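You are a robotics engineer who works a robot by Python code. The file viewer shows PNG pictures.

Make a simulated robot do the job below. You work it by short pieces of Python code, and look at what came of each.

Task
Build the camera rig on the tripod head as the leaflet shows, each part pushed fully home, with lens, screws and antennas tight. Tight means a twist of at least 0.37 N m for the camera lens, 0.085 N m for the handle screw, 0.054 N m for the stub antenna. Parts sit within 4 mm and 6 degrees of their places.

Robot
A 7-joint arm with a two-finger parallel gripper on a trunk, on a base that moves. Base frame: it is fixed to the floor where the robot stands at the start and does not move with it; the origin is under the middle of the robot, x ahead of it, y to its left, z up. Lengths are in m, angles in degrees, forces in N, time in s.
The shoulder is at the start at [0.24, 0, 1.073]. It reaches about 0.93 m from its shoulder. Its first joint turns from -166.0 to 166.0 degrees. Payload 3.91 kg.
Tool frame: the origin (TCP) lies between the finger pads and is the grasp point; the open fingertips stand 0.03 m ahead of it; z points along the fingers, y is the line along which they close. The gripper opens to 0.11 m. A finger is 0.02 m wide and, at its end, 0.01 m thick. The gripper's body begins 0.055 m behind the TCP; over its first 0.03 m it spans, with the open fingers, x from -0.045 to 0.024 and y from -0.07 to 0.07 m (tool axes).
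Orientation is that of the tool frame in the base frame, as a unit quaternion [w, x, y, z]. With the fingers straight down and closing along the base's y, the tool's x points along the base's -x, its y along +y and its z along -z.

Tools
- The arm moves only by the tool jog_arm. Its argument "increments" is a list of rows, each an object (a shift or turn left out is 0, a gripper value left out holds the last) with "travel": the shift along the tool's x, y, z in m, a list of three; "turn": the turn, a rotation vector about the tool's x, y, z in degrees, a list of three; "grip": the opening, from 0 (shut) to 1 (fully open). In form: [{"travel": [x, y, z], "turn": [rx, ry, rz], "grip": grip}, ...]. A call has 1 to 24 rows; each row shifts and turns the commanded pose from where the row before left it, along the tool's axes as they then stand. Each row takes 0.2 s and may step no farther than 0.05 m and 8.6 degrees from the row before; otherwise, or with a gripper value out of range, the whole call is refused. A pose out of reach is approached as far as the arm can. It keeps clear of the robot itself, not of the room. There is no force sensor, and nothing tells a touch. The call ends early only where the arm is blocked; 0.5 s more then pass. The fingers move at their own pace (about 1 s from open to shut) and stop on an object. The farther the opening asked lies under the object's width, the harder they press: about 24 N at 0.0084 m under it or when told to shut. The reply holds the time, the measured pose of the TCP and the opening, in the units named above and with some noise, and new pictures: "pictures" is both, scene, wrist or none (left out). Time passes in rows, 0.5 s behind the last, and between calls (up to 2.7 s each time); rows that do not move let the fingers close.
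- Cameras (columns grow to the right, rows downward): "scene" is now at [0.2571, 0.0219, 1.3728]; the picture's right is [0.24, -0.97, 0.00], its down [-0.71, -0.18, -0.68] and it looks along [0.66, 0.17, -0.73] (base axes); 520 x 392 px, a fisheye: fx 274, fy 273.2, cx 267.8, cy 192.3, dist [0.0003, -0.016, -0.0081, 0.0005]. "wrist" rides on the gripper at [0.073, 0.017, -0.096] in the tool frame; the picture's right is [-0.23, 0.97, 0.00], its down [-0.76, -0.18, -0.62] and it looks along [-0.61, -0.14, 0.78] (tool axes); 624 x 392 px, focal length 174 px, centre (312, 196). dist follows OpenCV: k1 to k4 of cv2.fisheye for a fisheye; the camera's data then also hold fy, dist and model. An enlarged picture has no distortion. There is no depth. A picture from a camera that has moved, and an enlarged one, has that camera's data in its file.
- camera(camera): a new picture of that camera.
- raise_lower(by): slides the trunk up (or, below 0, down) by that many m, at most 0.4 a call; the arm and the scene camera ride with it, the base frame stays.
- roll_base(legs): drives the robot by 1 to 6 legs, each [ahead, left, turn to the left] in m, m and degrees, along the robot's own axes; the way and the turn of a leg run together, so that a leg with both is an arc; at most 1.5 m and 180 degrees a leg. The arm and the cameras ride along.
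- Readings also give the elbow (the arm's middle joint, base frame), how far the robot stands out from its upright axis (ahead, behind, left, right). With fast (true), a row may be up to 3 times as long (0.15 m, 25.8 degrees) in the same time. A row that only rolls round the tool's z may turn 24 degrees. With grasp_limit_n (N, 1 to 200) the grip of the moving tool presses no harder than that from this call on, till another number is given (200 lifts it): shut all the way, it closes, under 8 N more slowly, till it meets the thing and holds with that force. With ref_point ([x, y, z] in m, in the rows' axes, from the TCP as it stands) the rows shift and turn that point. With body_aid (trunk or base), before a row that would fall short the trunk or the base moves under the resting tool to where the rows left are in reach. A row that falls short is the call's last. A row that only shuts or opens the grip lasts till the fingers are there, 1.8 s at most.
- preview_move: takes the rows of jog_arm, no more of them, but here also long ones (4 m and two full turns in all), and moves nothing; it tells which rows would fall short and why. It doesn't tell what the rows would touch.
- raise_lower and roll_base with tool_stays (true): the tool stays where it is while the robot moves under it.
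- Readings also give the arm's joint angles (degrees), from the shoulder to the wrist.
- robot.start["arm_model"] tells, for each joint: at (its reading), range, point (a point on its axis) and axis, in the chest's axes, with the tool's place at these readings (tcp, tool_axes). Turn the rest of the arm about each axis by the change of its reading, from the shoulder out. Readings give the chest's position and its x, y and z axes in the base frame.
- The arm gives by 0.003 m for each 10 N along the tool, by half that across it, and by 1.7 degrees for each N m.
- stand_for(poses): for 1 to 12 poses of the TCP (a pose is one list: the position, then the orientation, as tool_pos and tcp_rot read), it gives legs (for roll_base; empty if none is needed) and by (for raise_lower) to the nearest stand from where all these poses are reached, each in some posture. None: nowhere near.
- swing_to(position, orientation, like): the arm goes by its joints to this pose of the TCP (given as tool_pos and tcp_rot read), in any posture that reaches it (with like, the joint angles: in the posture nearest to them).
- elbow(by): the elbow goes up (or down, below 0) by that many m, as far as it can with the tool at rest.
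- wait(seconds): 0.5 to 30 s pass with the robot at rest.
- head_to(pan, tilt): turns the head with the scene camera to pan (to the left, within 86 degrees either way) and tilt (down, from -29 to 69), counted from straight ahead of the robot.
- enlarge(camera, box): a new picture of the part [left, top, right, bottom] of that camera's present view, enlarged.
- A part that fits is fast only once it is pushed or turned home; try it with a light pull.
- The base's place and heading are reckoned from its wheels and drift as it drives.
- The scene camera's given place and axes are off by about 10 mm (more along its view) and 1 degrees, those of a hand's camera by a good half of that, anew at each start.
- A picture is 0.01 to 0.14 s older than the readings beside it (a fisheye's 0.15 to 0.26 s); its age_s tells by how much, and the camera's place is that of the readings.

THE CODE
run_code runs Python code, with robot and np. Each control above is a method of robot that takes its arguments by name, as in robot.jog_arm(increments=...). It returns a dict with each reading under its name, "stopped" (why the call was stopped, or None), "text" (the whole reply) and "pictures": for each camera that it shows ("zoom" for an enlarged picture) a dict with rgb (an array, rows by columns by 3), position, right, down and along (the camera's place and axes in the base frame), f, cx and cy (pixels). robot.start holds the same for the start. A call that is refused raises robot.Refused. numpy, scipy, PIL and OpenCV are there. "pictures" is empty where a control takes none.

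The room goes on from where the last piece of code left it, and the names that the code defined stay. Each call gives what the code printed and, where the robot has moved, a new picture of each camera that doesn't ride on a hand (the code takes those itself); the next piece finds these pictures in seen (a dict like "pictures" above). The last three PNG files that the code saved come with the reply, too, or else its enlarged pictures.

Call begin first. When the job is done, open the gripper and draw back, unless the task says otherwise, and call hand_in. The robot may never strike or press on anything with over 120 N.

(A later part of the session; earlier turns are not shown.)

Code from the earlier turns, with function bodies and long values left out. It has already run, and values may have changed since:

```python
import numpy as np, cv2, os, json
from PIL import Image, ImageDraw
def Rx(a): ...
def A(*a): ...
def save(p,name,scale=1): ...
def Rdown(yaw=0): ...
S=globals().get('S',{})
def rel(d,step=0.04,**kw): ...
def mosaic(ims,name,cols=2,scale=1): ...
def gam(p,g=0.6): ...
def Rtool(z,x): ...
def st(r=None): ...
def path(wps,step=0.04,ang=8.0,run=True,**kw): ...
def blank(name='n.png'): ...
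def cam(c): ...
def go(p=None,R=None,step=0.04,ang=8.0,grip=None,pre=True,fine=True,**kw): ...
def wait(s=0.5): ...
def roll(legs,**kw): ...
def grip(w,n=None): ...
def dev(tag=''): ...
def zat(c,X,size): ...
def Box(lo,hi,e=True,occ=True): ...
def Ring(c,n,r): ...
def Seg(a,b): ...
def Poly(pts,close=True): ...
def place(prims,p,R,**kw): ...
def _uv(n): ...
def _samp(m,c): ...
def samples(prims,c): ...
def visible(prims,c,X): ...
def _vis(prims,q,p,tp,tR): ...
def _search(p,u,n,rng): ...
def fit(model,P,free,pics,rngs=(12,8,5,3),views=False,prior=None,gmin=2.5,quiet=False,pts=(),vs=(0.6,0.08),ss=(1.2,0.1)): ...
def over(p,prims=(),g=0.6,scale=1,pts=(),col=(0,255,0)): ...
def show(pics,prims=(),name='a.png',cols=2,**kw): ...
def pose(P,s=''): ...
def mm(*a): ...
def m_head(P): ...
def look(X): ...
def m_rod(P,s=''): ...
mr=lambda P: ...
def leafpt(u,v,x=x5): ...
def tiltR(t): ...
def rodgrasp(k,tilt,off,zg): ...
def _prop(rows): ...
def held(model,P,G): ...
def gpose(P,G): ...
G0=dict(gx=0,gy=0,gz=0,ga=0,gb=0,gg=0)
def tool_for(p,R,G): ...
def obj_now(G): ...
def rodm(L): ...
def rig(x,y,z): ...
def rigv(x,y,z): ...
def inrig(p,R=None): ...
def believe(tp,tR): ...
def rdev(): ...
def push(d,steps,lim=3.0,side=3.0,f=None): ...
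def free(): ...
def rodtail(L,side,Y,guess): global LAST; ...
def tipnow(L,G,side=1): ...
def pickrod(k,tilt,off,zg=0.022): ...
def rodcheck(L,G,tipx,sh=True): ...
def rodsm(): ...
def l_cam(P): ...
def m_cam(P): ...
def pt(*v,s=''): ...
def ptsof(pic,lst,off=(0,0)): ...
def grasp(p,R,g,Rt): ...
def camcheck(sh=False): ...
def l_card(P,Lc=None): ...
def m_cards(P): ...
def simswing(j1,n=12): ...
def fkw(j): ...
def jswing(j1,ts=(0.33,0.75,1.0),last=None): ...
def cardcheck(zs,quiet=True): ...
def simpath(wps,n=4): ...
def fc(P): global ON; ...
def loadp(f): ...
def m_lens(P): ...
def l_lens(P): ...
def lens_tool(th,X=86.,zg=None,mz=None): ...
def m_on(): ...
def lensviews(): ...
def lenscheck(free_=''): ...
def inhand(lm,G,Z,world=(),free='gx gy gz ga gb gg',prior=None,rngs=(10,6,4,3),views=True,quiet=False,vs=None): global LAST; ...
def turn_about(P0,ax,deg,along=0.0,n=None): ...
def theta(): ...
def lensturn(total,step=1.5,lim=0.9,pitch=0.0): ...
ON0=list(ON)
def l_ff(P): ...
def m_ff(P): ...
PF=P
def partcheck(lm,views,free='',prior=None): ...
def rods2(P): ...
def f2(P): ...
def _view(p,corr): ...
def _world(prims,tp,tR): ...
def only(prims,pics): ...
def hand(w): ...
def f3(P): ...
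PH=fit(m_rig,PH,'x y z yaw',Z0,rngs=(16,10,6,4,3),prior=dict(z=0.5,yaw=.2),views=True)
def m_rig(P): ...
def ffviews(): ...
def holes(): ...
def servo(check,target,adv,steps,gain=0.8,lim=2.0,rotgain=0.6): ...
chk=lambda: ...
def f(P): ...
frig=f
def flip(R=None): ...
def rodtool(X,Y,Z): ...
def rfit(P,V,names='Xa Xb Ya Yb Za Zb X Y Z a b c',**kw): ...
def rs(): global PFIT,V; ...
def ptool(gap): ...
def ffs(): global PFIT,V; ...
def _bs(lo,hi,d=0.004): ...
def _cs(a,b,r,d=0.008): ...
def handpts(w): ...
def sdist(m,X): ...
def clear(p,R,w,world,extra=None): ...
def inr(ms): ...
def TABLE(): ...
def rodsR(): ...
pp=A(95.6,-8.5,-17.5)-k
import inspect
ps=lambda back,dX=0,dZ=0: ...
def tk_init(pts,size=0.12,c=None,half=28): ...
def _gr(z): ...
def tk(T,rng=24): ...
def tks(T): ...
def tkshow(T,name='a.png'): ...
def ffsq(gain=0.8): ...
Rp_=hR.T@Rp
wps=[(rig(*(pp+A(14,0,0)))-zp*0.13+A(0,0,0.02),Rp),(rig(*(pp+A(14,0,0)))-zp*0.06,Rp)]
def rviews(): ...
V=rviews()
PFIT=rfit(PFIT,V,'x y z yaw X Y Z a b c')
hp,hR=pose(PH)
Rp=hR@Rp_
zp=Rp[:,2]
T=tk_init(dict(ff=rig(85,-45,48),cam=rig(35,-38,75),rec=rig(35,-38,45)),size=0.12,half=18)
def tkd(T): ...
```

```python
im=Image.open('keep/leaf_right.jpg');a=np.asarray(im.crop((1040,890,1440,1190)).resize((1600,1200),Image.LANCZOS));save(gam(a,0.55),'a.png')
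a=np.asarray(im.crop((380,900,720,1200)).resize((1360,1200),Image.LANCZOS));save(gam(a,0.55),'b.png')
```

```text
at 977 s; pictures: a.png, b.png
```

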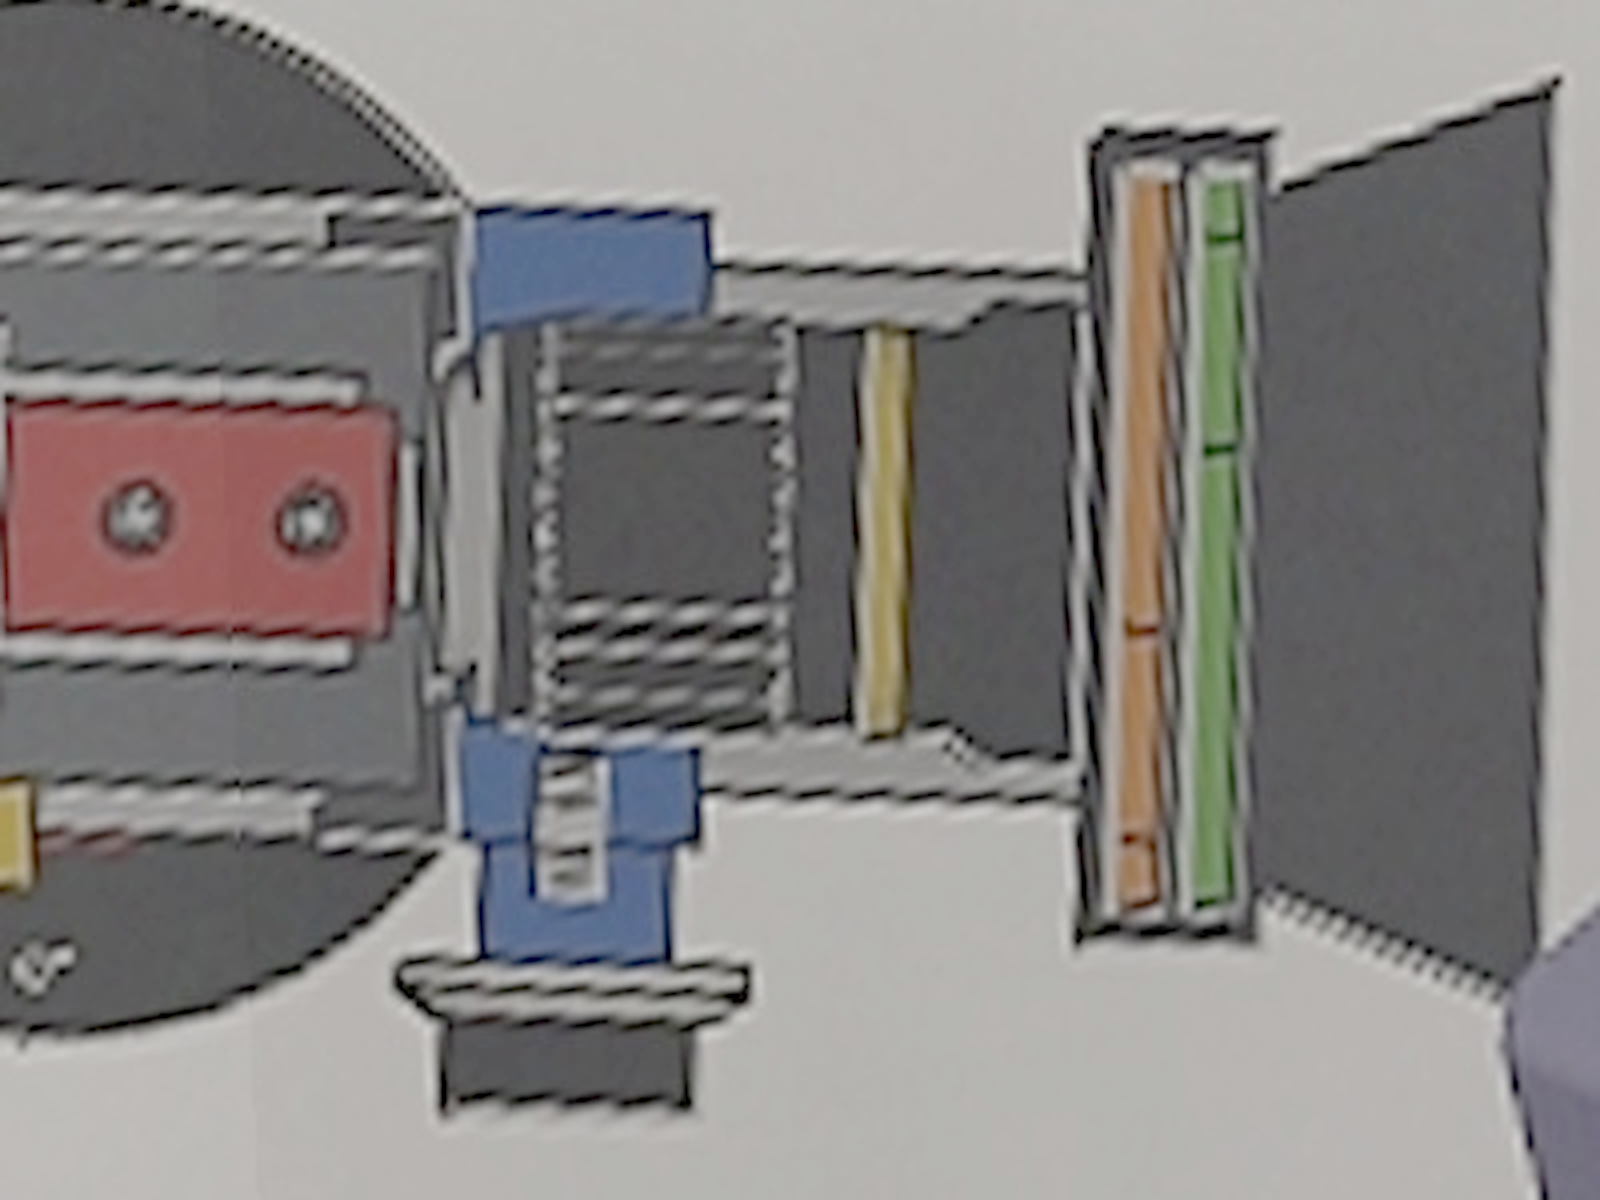

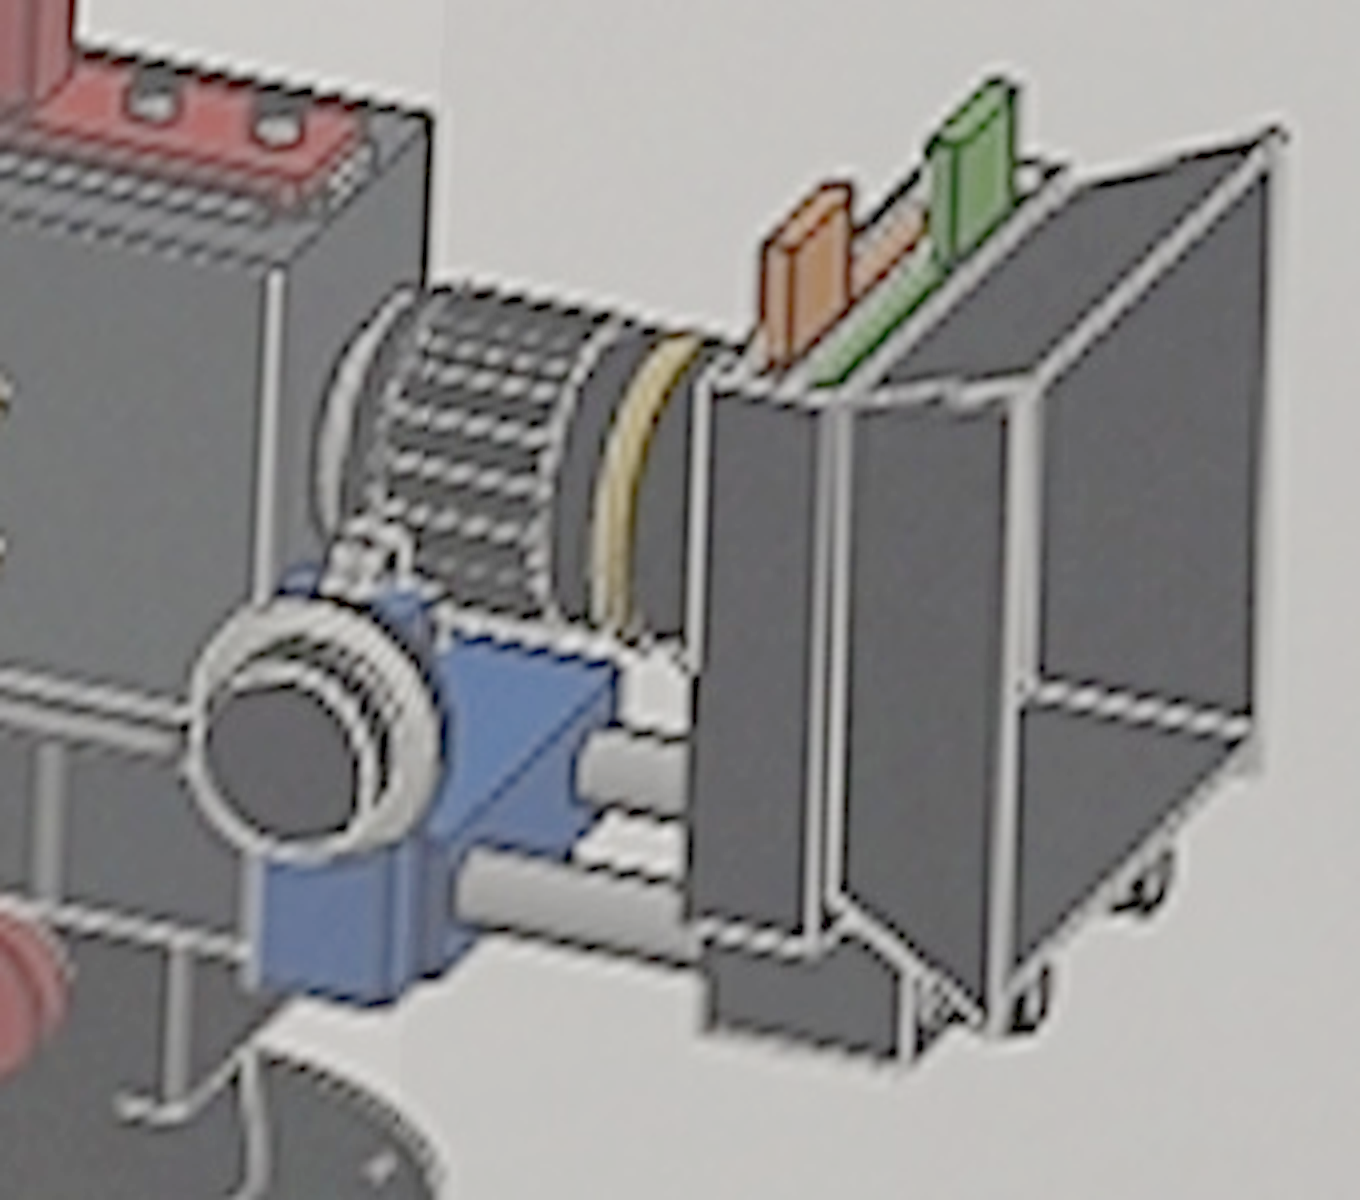

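```python
ON=ON0+place(l_ff(PF),mm(78,-0.3,-20.4),Rx(0.6))
rel(-zp*0.07,step=0.025);rel(A(-0.03,0,0.2));st()
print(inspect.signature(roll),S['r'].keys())
print(S['r']['text'][:1500])
```

```text
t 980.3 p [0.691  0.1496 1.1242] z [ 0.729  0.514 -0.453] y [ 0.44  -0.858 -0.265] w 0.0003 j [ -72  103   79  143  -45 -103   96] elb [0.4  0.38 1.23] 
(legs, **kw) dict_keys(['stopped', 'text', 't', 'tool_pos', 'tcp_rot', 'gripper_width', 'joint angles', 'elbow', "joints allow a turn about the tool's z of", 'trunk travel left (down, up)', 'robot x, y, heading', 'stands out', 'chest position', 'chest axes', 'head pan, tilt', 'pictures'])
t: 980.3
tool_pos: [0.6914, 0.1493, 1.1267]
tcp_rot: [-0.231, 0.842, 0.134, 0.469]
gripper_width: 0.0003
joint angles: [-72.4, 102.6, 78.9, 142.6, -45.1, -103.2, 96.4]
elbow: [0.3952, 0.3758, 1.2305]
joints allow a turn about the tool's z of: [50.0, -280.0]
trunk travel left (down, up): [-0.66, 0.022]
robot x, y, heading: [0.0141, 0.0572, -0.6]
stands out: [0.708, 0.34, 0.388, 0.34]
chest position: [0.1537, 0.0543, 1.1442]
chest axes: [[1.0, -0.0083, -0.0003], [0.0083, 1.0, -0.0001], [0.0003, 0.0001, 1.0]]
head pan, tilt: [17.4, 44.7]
at 980 s; pictures: scene
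```

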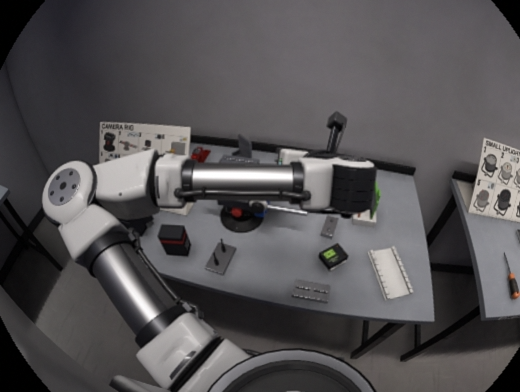

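```python
print(Rdown(0),Rdown(90))
grip(0.1)
wps=[(A(0.66,0.15,1.13),Rdown(-90))]
print(path(wps,run=False));simpath(wps)
wps2=[(A(0.66,0.15,1.13),Rdown(180))]
print(path(wps2,run=False));simpath(wps2)
```

```text
[[-1.  0.  0.]
 [ 0.  1.  0.]
 [ 0.  0. -1.]] [[-0. -1.  0.]
 [-1.  0.  0.]
 [ 0.  0. -1.]]
every row is in reach
[ -70.  109.   76.  135.  -68. -104.   79.] 0.0 [0.4  0.36 1.27]
[ -70.  111.   73.  126.  -86. -103.   67.] 0.0 [0.4  0.35 1.28]
[ -71.  109.   72.  118. -100. -103.   57.] 0.0 [0.4  0.36 1.27]
[ -73.  106.   71.  112. -112. -101.   46.] 0.0 [0.39 0.37 1.25]
every row is in reach
[-76. 105.  72. 138. -66. -96. 106.] 0.0 [0.37 0.38 1.25]
[-77. 104.  68. 130. -83. -95. 117.] 0.0 [0.37 0.38 1.25]
[-75. 104.  68. 121. -98. -97. 127.] 0.0 [0.37 0.38 1.25]
[ -73.  104.   70.  112. -111. -102.  135.] 0.0 [0.39 0.37 1.25]
at 982 s; pictures: scene
```

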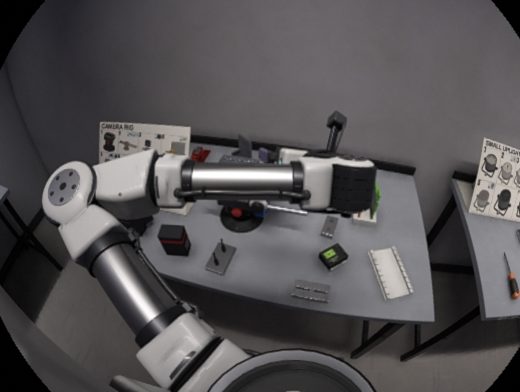

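```python
go(A(0.64,0.15,1.13),Rdown(-90));roll([[0,0.40,0]]);st();print(S['r']['robot x, y, heading'])
look(A(.62,.66,.83))
a=cam('scene');b=cam('wrist');mosaic([gam(a),gam(b)],'b.png',2,1.4)
z=zat('scene',A(.62,.66,.82),0.25);save(gam(z,0.45),'a.png',2)
```

```text
None []
base [0.0139, 0.4557, -0.6]
t 990.1 p [0.6405 0.5491 1.1305] z [-0.002 -0.001 -1.   ] y [ 1.    -0.001 -0.002] w 0.0995 j [ -76  104   68  116 -113 -102   44] elb [0.37 0.78 1.25] 
[0.0139, 0.4557, -0.6]
at 992 s; pictures: scene, b.png, a.png
```

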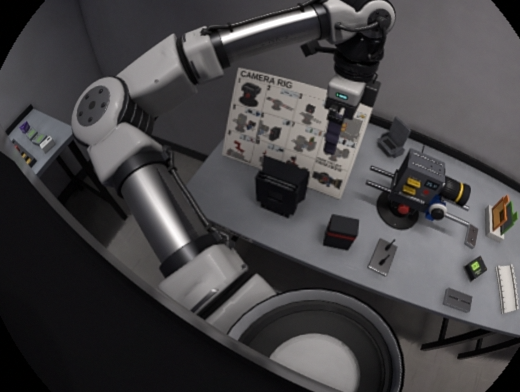

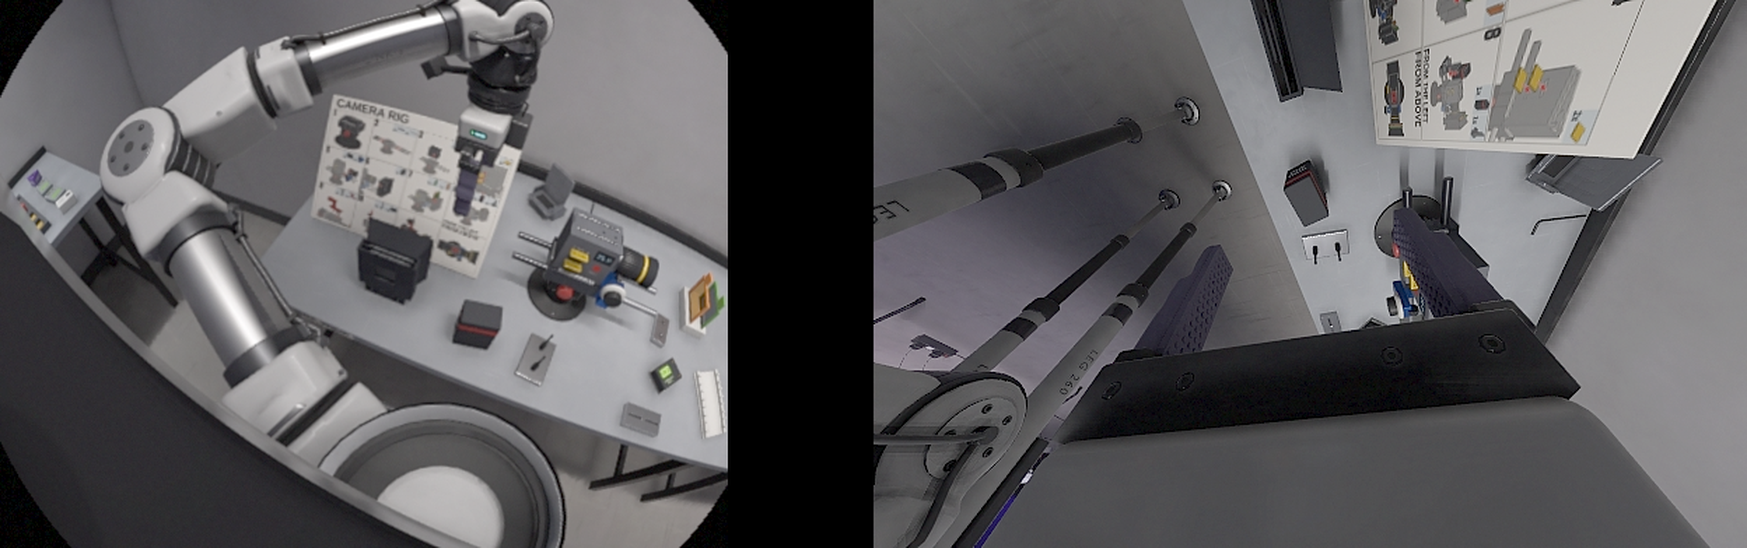

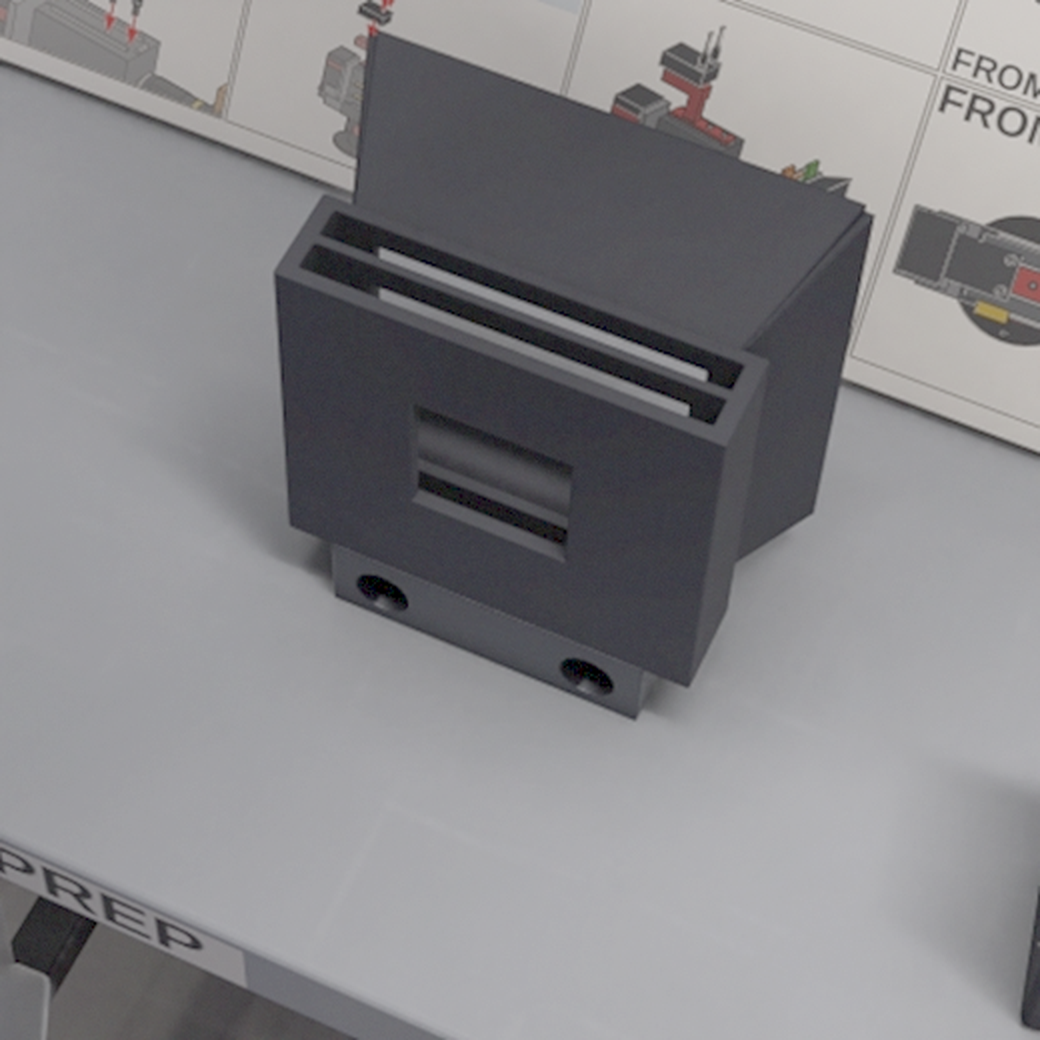

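```python
zs=z
go(A(0.64,0.72,1.08));go(A(0.64,0.74,0.97));st()
w1=zat('wrist',A(.63,.67,.82),0.26);save(gam(w1,0.45),'a.png',2)
open('models2.py','w').write('''
def l_mb(P):
    W,T,b0,b1=P['W']/2,P['T'],P['b0'],P['b1'];m=[Box(mm(0,-W,b0),mm(T,W,b1)),Box(mm(P['k0'],-P['Wb']/2,-P['zb']),mm(P['Tb'],P['Wb']/2,b0))]
    for x in(P['k0'],P['Tb']):
        for sy in(1,-1): m.append(Ring(mm(x,sy*30,0),[1,0,0],P['hr']/1000))
    w,c=P['ww']/2,P['wc'];m+=Poly([mm(0,-w,c-w),mm(0,w,c-w),mm(0,w,c+w),mm(0,-w,c+w)])
    for a,b in((P['s0'],P['s1']),(P['s2'],P['s3'])): m+=Poly([mm(a,-P['sw'],b1),mm(b,-P['sw'],b1),mm(b,P['sw'],b1),mm(a,P['sw'],b1)])
    X,w,t,b=P['Hx'],P['Hw'],P['Ht'],P['Hb'];m+=Poly([mm(X,-w,b),mm(X,w,b),mm(X,w,t),mm(X,-w,t)])
    for s in(1,-1): m+=[Seg(mm(T,s*P['Rw'],P['Rt']),mm(X,s*w,t)),Seg(mm(T,s*P['Rw'],P['Rb']),mm(X,s*w,b))]
    n=8
    for i in range(n):
        f=lambda a,b:a+(b-a)*i/n
        m.append(Box(mm(T+(X-T)*i/n,-f(P['Rw'],w),f(P['Rb'],b)),mm(T+(X-T)*(i+1)/n-(1 if i==n-1 else 0),f(P['Rw'],w),f(P['Rt'],t)),e=False))
    return m
def m_mb(P): return place(l_mb(P),*pose(P))
''');exec(open('models2.py').read())
PM=dict(x=605,y=665,z=762,yaw=0,W=116,T=26,b0=13,b1=122,k0=0,Wb=88,zb=12.5,Tb=36,hr=8,ww=42,wc=72,s0=3,s1=11.5,s2=14.5,s3=23,sw=54,Hx=68,Hw=66,Ht=138,Hb=6,Rw=50,Rt=122,Rb=22)
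L1=[('0,W/2,b1',276,272),('0,-W/2,b1',724,444),('0,W/2,b0',291,525),('0,-W/2,b0',691,686),('T,W/2,b1',324,196),('T,-W/2,b1',769,359),('0,Wb/2,-zb',335,597),('0,-Wb/2,-zb',636,719),('0,30,0',382,593),('0,-30,0',587,677),('0,ww/2,wc+ww/2',414,404),('0,-ww/2,wc+ww/2',574,464),('0,ww/2,wc-ww/2',414,499),('0,-ww/2,wc-ww/2',566,561),('Hx,Hw,Ht',373,35),('Hx,-Hw,Ht',870,211),('Hx,-Hw,Hb',815,513)]
PT1=ptsof(zs,[(e,u/2,v/2) for e,u,v in L1])
PM=fit(m_mb,PM,'x y yaw W T b0 b1 Wb zb ww wc Hx Hw Ht Hb',[],pts=PT1,prior=dict(zb=.5))
show([zs,w1],m_mb(PM),'b.png',g=0.45)
```

```text
t 995.9 p [0.6395 0.7401 0.9696] z [-0.001 -0.001 -1.   ] y [ 1.    -0.003 -0.001] w 0.0995 j [-91  92  86 108 -93 -93  73] elb [0.29 0.81 1.16] 
fit n 34 med 0.33 inl 0.94 | x=617.43(0.42) y=665.54(0.27) yaw=3.61(0.25) W=114.31(0.59) T=26.10(0.77) b0=15.30(1.24) b1=124.47(0.95) Wb=88.95(1.10) zb=12.42(0.47) ww=42.12(0.62) wc=72.05(0.92) Hx=69.97(1.64) Hw=65.27(0.44) Ht=133.95(2.07) Hb=5.22(3.05)
  pts [-0.4  0.3  1.1 -0.1 -0.2  0.1 -1.2 -0.3  0.2 -0.4 -0.3  0.3  0.3  0.2  0.1  0.5  0.5 -0.1  0.8 -0.5 -0.2 -0.4 -0.2  0.6 -0.3  0.3 -0.1 -0.5  0.  -0.1  1.4
  0.4 -1.7 -0.3]
at 996 s; pictures: scene, a.png, b.png
```

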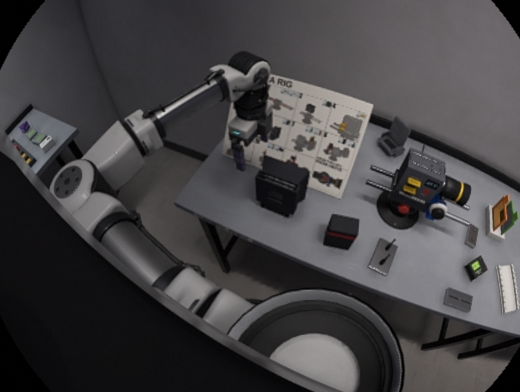

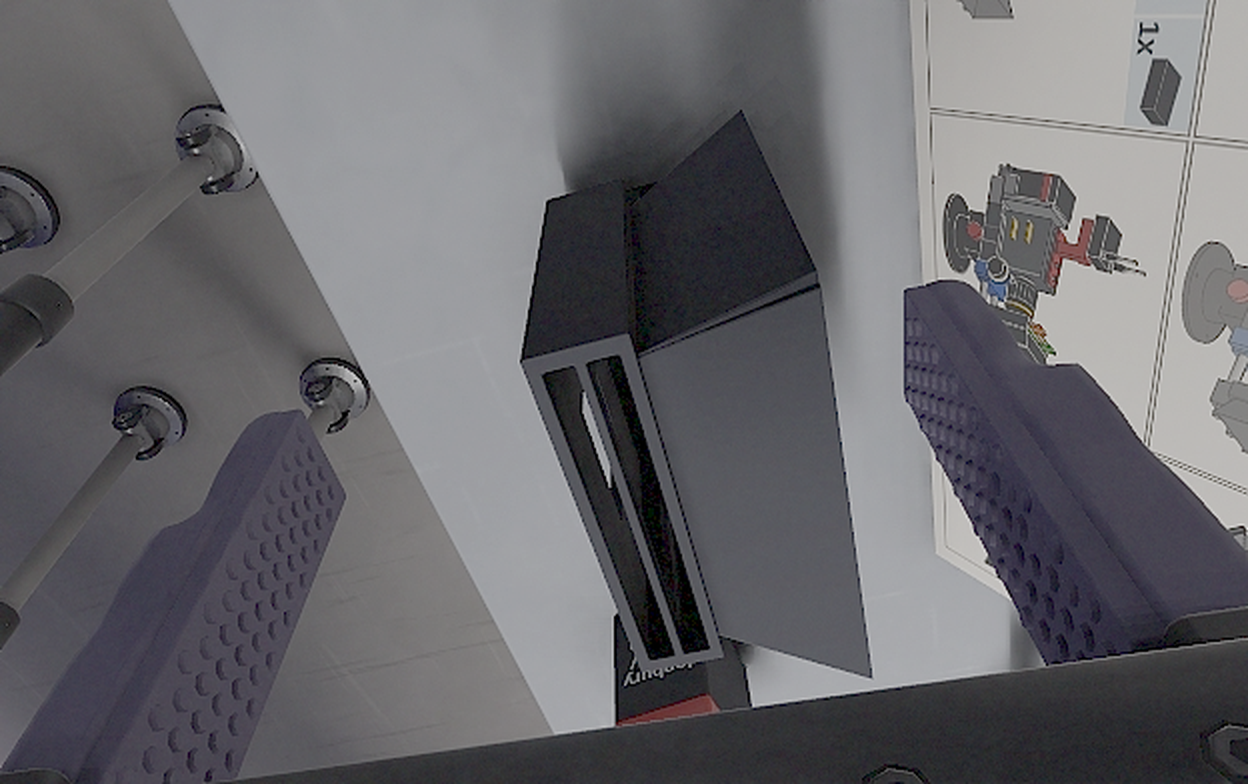

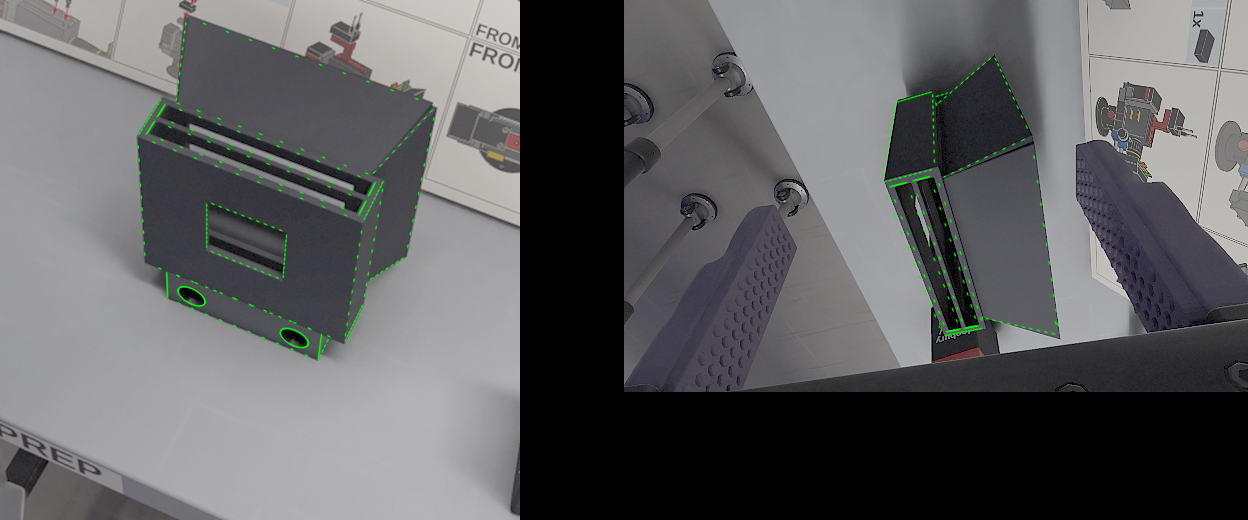

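```python
w1b=zat('wrist',A(.63,.70,.86),0.12)
go(A(0.60,0.70,1.0),Rdown(-45));go(A(0.54,0.665,0.93),Rdown(3.6));st()
w2=zat('wrist',A(.62,.665,.82),0.26);w2b=zat('wrist',A(.617,.665,.77),0.13)
print(path([(A(0.6,0.62,1.0),Rdown(45)),(A(0.65,0.61,0.97),Rdown(93.6))],run=False))
path([(A(0.58,0.63,1.0),Rdown(45)),(A(0.65,0.61,0.97),Rdown(93.6))]);st()
w3=zat('wrist',A(.64,.66,.83),0.26);zs2=zat('scene',A(.625,.665,.82),0.2)
VM=[zs,w1,w2,w2b,w3,zs2]
PM=fit(m_mb,PM,'x y yaw W T b0 b1 Wb zb ww wc Hx Hw Ht Hb hr s0 s1 s2 s3 sw Rw Rt Rb Tb z',VM,rngs=(8,6,4,3),views=True,prior=dict(z=.7),gmin=1.5)
show([w1,w2,w2b,w3],m_mb(PM),'b.png',g=0.45)
```

```text
t 1001.3 p [0.5399 0.6653 0.9298] z [ 0.  0. -1.] y [-0.062  0.998  0.   ] w 0.0995 j [-104   90   92  132  -89  -89  -33] elb [0.21 0.81 1.14] 
every row is in reach
t 1004.4 p [0.6505 0.6098 0.9699] z [-0.004 -0.003 -1.   ] y [-0.998 -0.063  0.004] w 0.0995 j [ -82   97   90  119  -96  -87 -131] elb [0.34 0.8  1.19] 
fit n 1515 med 0.17 inl 0.98 | x=618.31(0.39) y=665.57(0.36) yaw=3.32(0.10) W=115.36(0.24) T=26.45(0.30) b0=14.85(0.33) b1=124.44(0.35) Wb=89.65(0.35) zb=12.49(0.43) ww=42.39(0.28) wc=71.55(0.30) Hx=69.04(0.35) Hw=66.02(0.26) Ht=137.62(0.73) Hb=7.49(1.69) hr=7.69(0.12) s0=3.72(0.26) s1=12.15(0.27) s2=14.69(0.27) s3=23.12(0.28) sw=53.05(0.13) Rw=50.44(0.41) Rt=121.15(0.99) Rb=22.48(2.47) Tb=36.96(1.77) z=761.99(0.50)
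   ('s', 29, 698) [ 0.3  -0.27  0.66  0.   -0.03 -0.02]
   ('s', 29, 707) [ 0.39 -0.24  0.59 -0.01 -0.03 -0.01]
   ('v', 698) [0. 0. 0. 0. 0. 0.]
   ('v', 702) [-0.25 -0.24 -0.05 -0.    0.01  0.  ]
   ('v', 706) [ 0.03  0.31  0.03 -0.   -0.   -0.01]
   ('v', 707) [ 0.05  0.06 -0.29 -0.01 -0.    0.  ]
at 1004 s; pictures: scene, b.png
```

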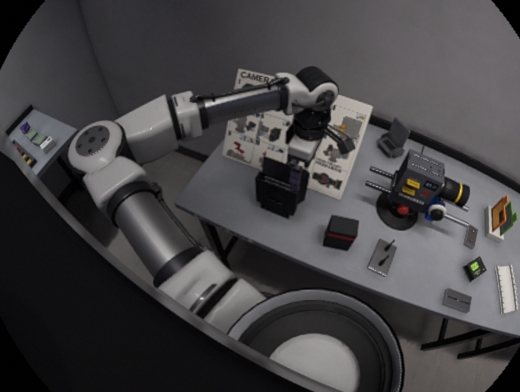

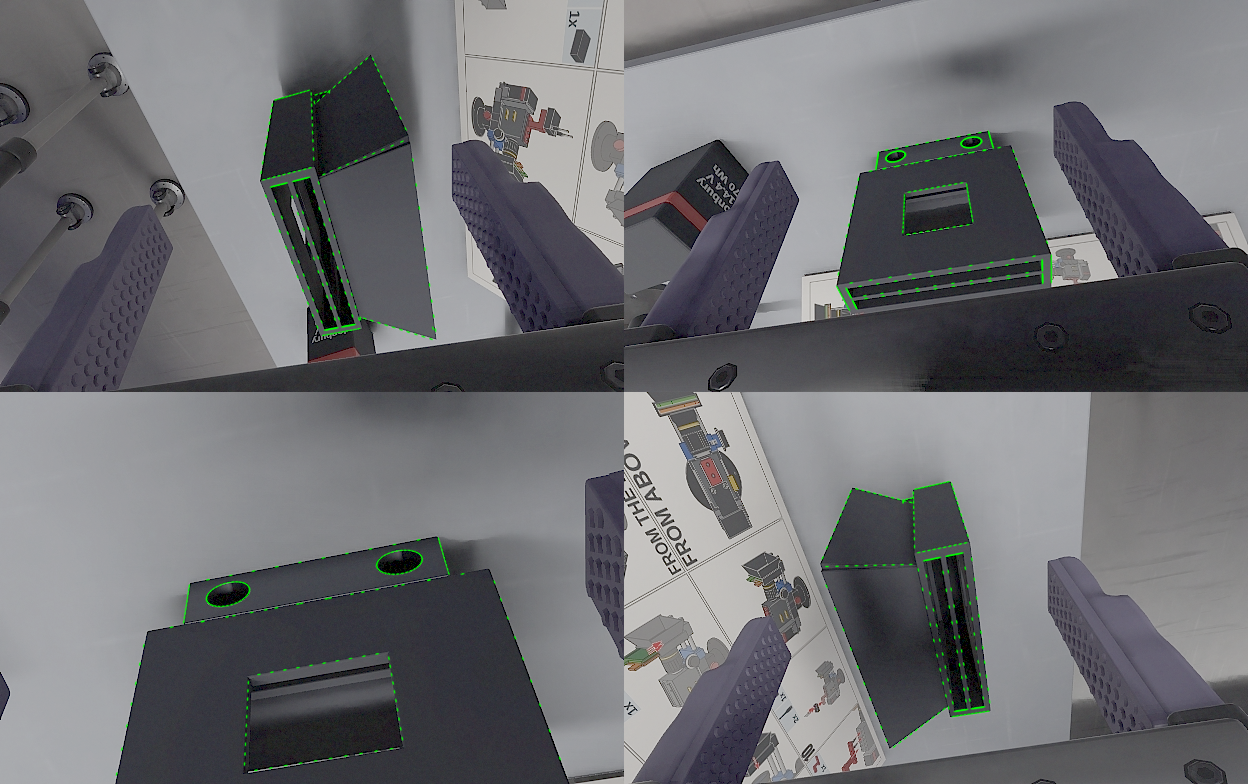

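```python
MB=l_mb(PM);mp_,mR_=pose(PM);Rt=Rtool([0,0,-1],[0,-1,0])
gp,gR,G=grasp(mp_,mR_,mm(34.4,0,140.5),Rt)
go(gp+A(0,0,0.06),gR);go(gp+A(0,0,0.025),gR,step=0.02)
Z=[zat('wrist',A(.64,.66,.86),0.2),zat('scene',A(.625,.665,.83),0.2)]
P2=fit(m_mb,PM,'x y yaw',Z,rngs=(8,5,3),views=True,gmin=1.5)
gp,gR,G=grasp(*pose(P2),mm(34.4,0,140.5),Rt);go(gp,gR,step=0.01);st()
print(grip(0.076));print(grip(0.0,4));print(grip(0.0,14))
def mbv():
    c,R=obj_now(G);return [zat('wrist',c+R@mm(25,-20,100),0.16),zat('scene',c+R@mm(10,0,60),0.2)]
Z=mbv();G2,tp,tR=inhand(MB,G,Z,prior=dict(gx=1.5,gy=1,gz=1.5,ga=1,gb=1,gg=1));show(*LAST,'a.png',g=0.45)
```

```text
fit n 529 med 0.18 inl 0.98 | x=618.81(0.58) y=665.35(0.58) yaw=3.22(0.14)
   ('s', 29, 711) [ 0.38 -0.47  0.63 -0.   -0.04 -0.03]
   ('v', 711) [-0.09  0.12  0.25 -0.01  0.01  0.  ]
t 1009.4 p [0.6532 0.6673 0.9025] z [-0.  0. -1.] y [-0.998 -0.056 -0.   ] w 0.0995 j [ -85   92   97  114  -89  -82 -122] elb [0.32 0.81 1.16] 
0.0756
0.0691
0.069
fit n 489 med 0.21 inl 0.98 | gx=-0.98(0.12) gy=-0.33(0.13) gz=-0.38(0.31) ga=-0.41(0.16) gb=0.35(0.11) gg=-0.10(0.14)
   ('s', 29, 713) [-0.18 -0.02  1.04 -0.03 -0.03  0.  ]
   ('v', 713) [ 0.03  0.   -0.17  0.04  0.01 -0.  ]
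part (array([-347.56, -179.94, -106.6 ]), array([-0.38,  0.26, 90.05]))
at 1013 s; pictures: scene, a.png
```

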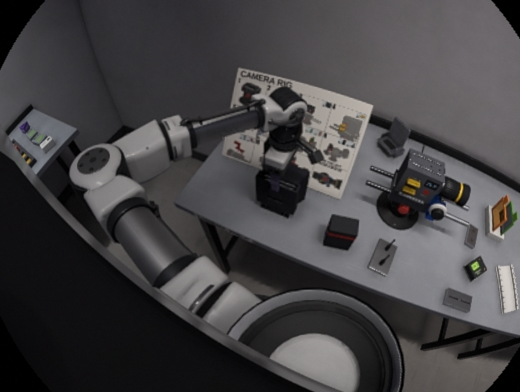

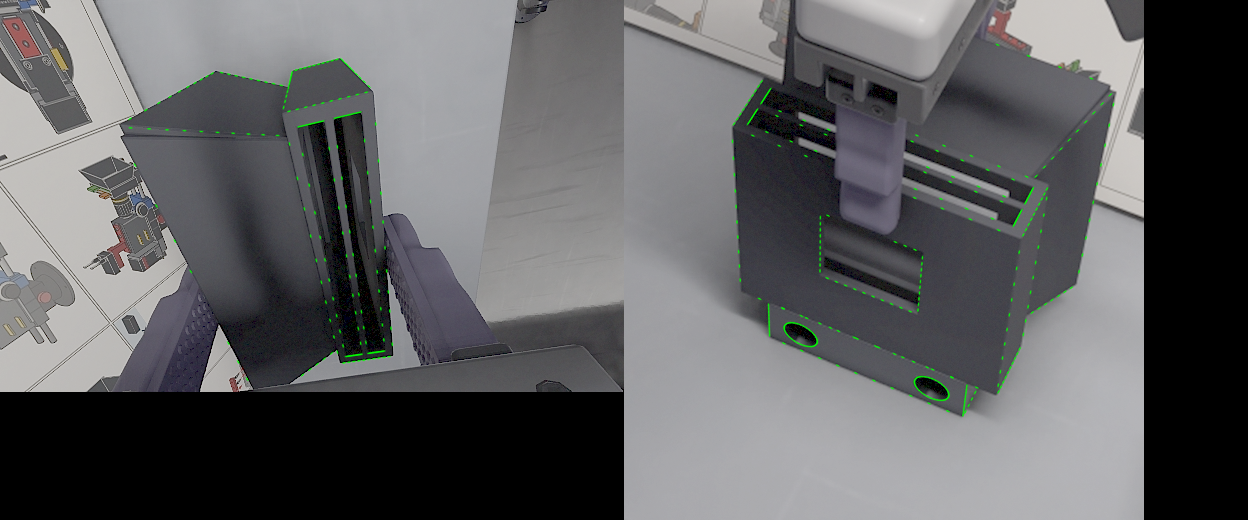

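```python
G=G2;rel([0,0,0.04],step=0.01)
pr=dict(gx=1.5,gy=1,gz=1.5,ga=1,gb=1,gg=1)
G2,tp,tR=inhand(MB,G,mbv(),prior=pr);G=G2;wait(5)
G2,tp,tR=inhand(MB,G,mbv(),prior=pr);G=G2;show(*LAST,'a.png',g=0.45)
pT,RT=tool_for(rig(235,0,-20.1),hR,G)
wps=[(A(0.64,0.66,1.08),None),(A(0.62,0.36,1.08),Rdown(50)),(A(0.66,0.07,1.08),RT),(pT+A(0,0,0.06),RT),(pT,RT)]
print(pT,path(wps,run=False));simpath([(p,S['R'] if R is None else R) for p,R in wps],n=2)
```

```text
fit n 490 med 0.19 inl 0.98 | gx=-0.02(0.12) gy=0.01(0.13) gz=-0.06(0.31) ga=0.06(0.16) gb=0.11(0.10) gg=-0.04(0.14)
   ('s', 29, 714) [ 0.59 -0.29  1.6   0.01 -0.04 -0.01]
   ('v', 714) [-0.09  0.05 -0.26  0.    0.    0.  ]
part (array([-347.95, -179.87,  -67.06]), array([-0.3,  0.2, 90. ]))
fit n 488 med 0.19 inl 0.98 | gx=0.01(0.12) gy=0.01(0.13) gz=-0.02(0.31) ga=0.00(0.16) gb=-0.00(0.10) gg=0.00(0.14)
   ('s', 29, 714) [ 0.4  -0.31  1.1  -0.   -0.03 -0.01]
   ('v', 714) [-0.06  0.05 -0.18  0.    0.    0.  ]
part (array([-347.97, -179.84,  -66.97]), array([-0.29,  0.2 , 90.  ]))
[0.8315 0.0604 0.9891] every row is in reach
[ -87.   98.   85.  115.  -99.  -91. -122.] 0.0 [0.31 0.81 1.21]
[ -87.  103.   78.  113. -106.  -96. -121.] 0.0 [0.31 0.8  1.24]
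[ -74.  104.   75.  124. -109.  -95. -125.] 0.0 [0.39 0.78 1.24]
[ -51.  104.   75.  124. -110.  -94. -126.] 0.0 [0.5  0.7  1.25]
[ -26.  103.   79.  110. -106.  -96. -113.] 0.0 [0.59 0.57 1.24]
[  -2.  102.   83.   87. -101.  -97.  -90.] 0.0 [0.61 0.43 1.23]
[  3. 100.  86.  69. -98. -97. -76.] 0.0 [0.61 0.4  1.22]
[ 14.  98.  87.  39. -92. -98. -57.] 0.0 [0.59 0.33 1.2 ]
[ 13.  95.  86.  41. -90. -96. -58.] 0.0 [0.6  0.33 1.18]
[ 12.  92.  86.  43. -88. -94. -59.] 0.0 [0.6  0.34 1.17]
at 1019 s; pictures: scene, a.png
```

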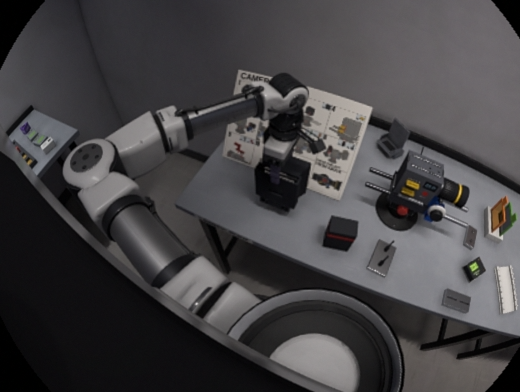

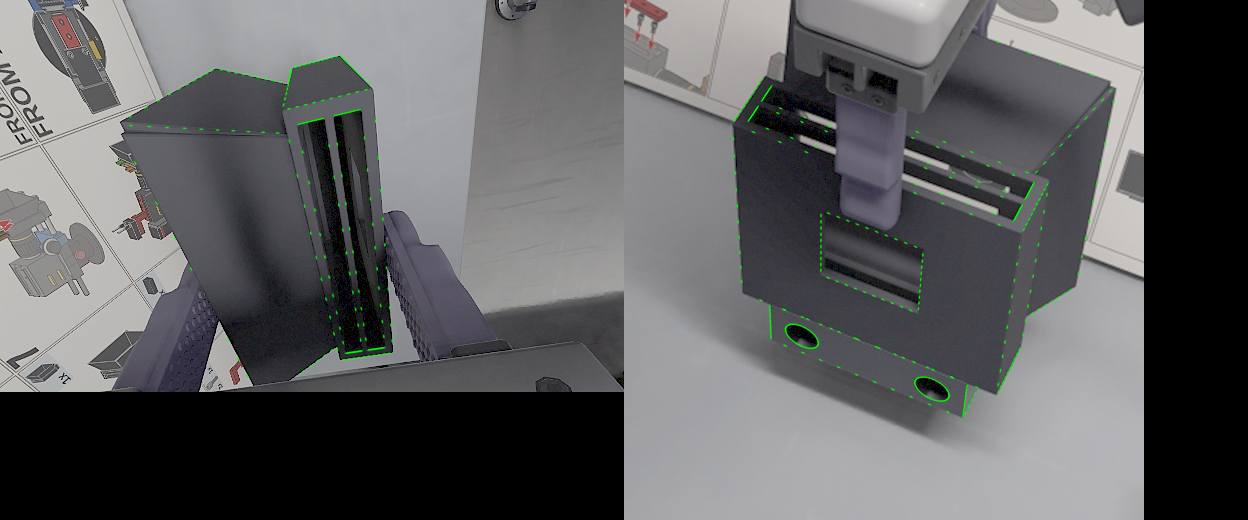

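```python
path(wps[:3],step=0.03);roll([[0.14,0,0]]);st()
look(rig(200,0,20))
go(pT+A(0,0,0.05),RT,step=0.02);st()
a=cam('scene');b=cam('wrist');mosaic([gam(a),gam(b)],'b.png',2,1.4)
```

```text
None []
base [0.156, 0.4568, -0.4]
t 1027.8 p [0.8042 0.0698 1.0826] z [ 0.007 -0.008 -1.   ] y [-0.056  0.998 -0.008] w 0.0691 j [  -2  106   86   86 -105  -94  -88] elb [0.74 0.42 1.25] 
t 1031.8 p [0.8317 0.0603 1.0391] z [ 0.007 -0.006 -1.   ] y [-0.054  0.999 -0.006] w 0.0691 j [   0  102   89   81 -101  -92  -85] elb [0.74 0.42 1.22]
at 1032 s; pictures: scene, b.png
```

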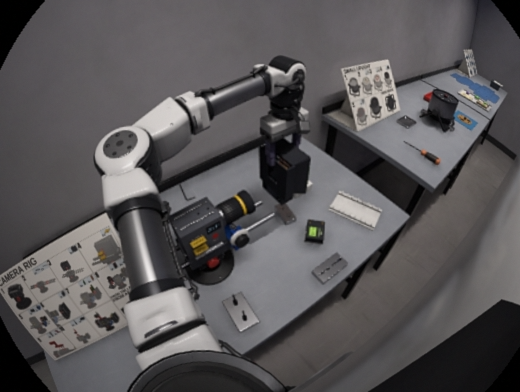

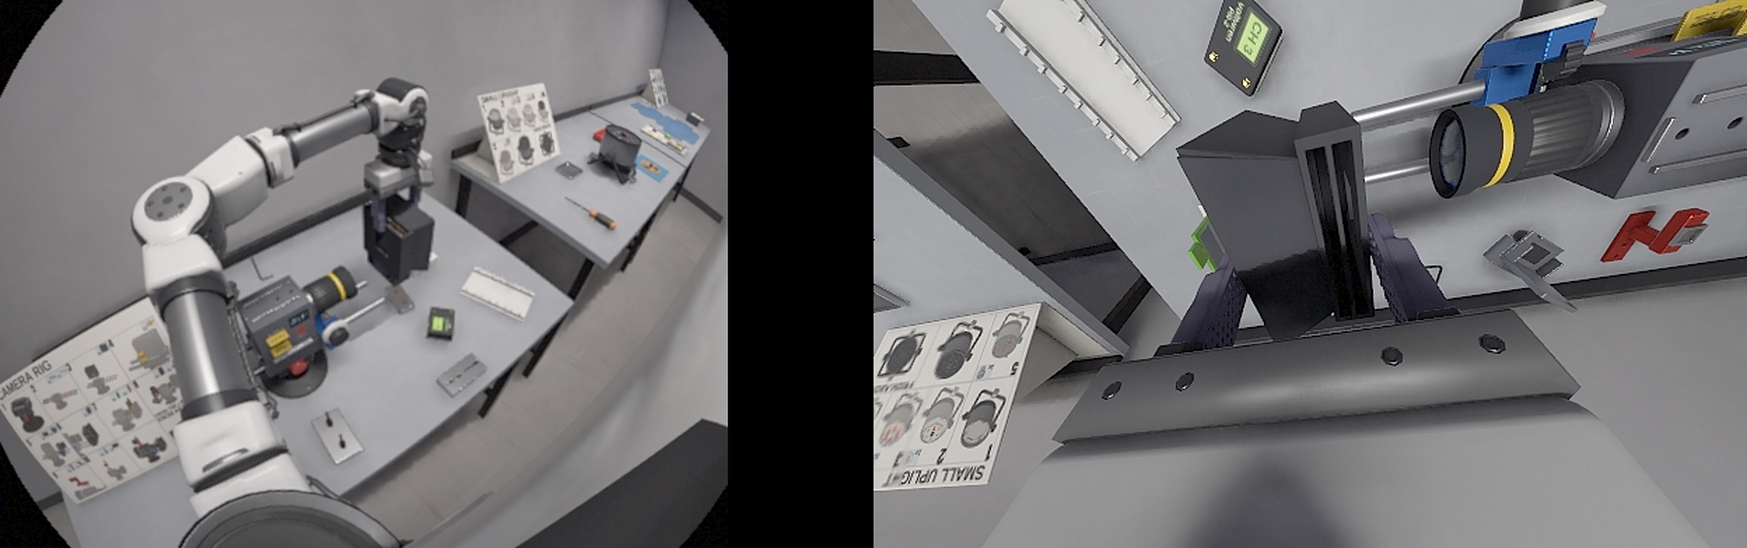

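```python
V=[zat('wrist',rig(100,0,20),0.25),zat('scene',rig(130,0,20),0.25),zat('scene',rig(20,0,40),0.25)]
def mm_rig(P): return m_rig(P)+held(MB,P,G)
PH=fit(mm_rig,dict(PH,**G0),'x y z yaw',V,rngs=(20,12,8,4,3),prior=dict(z=.7,yaw=.3),views=True);hp,hR=pose(PH)
pT,RT=tool_for(rig(228,0,-20.3),hR,G);go(pT+A(0,0,0.02),RT,step=0.015);go(pT,RT,step=0.01)
def mbv():
    c,R=obj_now(G);return [zat('wrist',c+R@mm(-20,-20,60),0.2),zat('wrist',rig(110,0,20),0.25),zat('scene',c+R@mm(0,0,0),0.1),zat('scene',c+R@mm(-30,0,50),0.26)]
Z=mbv();G2,tp,tR=inhand(MB,G,Z,m_rig(PH),prior=dict(gx=.5,gy=.5,gz=.5,ga=.3,gb=.3,gg=.3));show(*LAST,'a.png',g=0.45);save(over(Z[2],LAST[1],g=0.45,scale=2),'b.png')
```

```text
fit n 3882 med 0.37 inl 0.9 | x=815.06(0.60) y=325.28(0.57) z=868.98(0.44) yaw=-86.75(0.07)
   ('s', 31, 719) [ 0.07  0.64  1.68  0.04 -0.01 -0.  ]
   ('v', 719) [-0.02 -0.16 -0.3  -0.01  0.    0.02]
fit n 2774 med 0.31 inl 0.9 | gx=0.04(0.09) gy=-0.06(0.11) gz=0.03(0.23) ga=0.12(0.10) gb=0.02(0.08) gg=0.09(0.10)
   ('s', 31, 723) [ 0.66  0.49  0.67  0.03 -0.01 -0.01]
   ('v', 723) [ 0.23 -0.7  -0.74  0.02  0.08 -0.14]
part (array([228.85,   0.16, -21.16]), array([-0.12, -0.06, -0.42]))
at 1035 s; pictures: scene, a.png, b.png
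```

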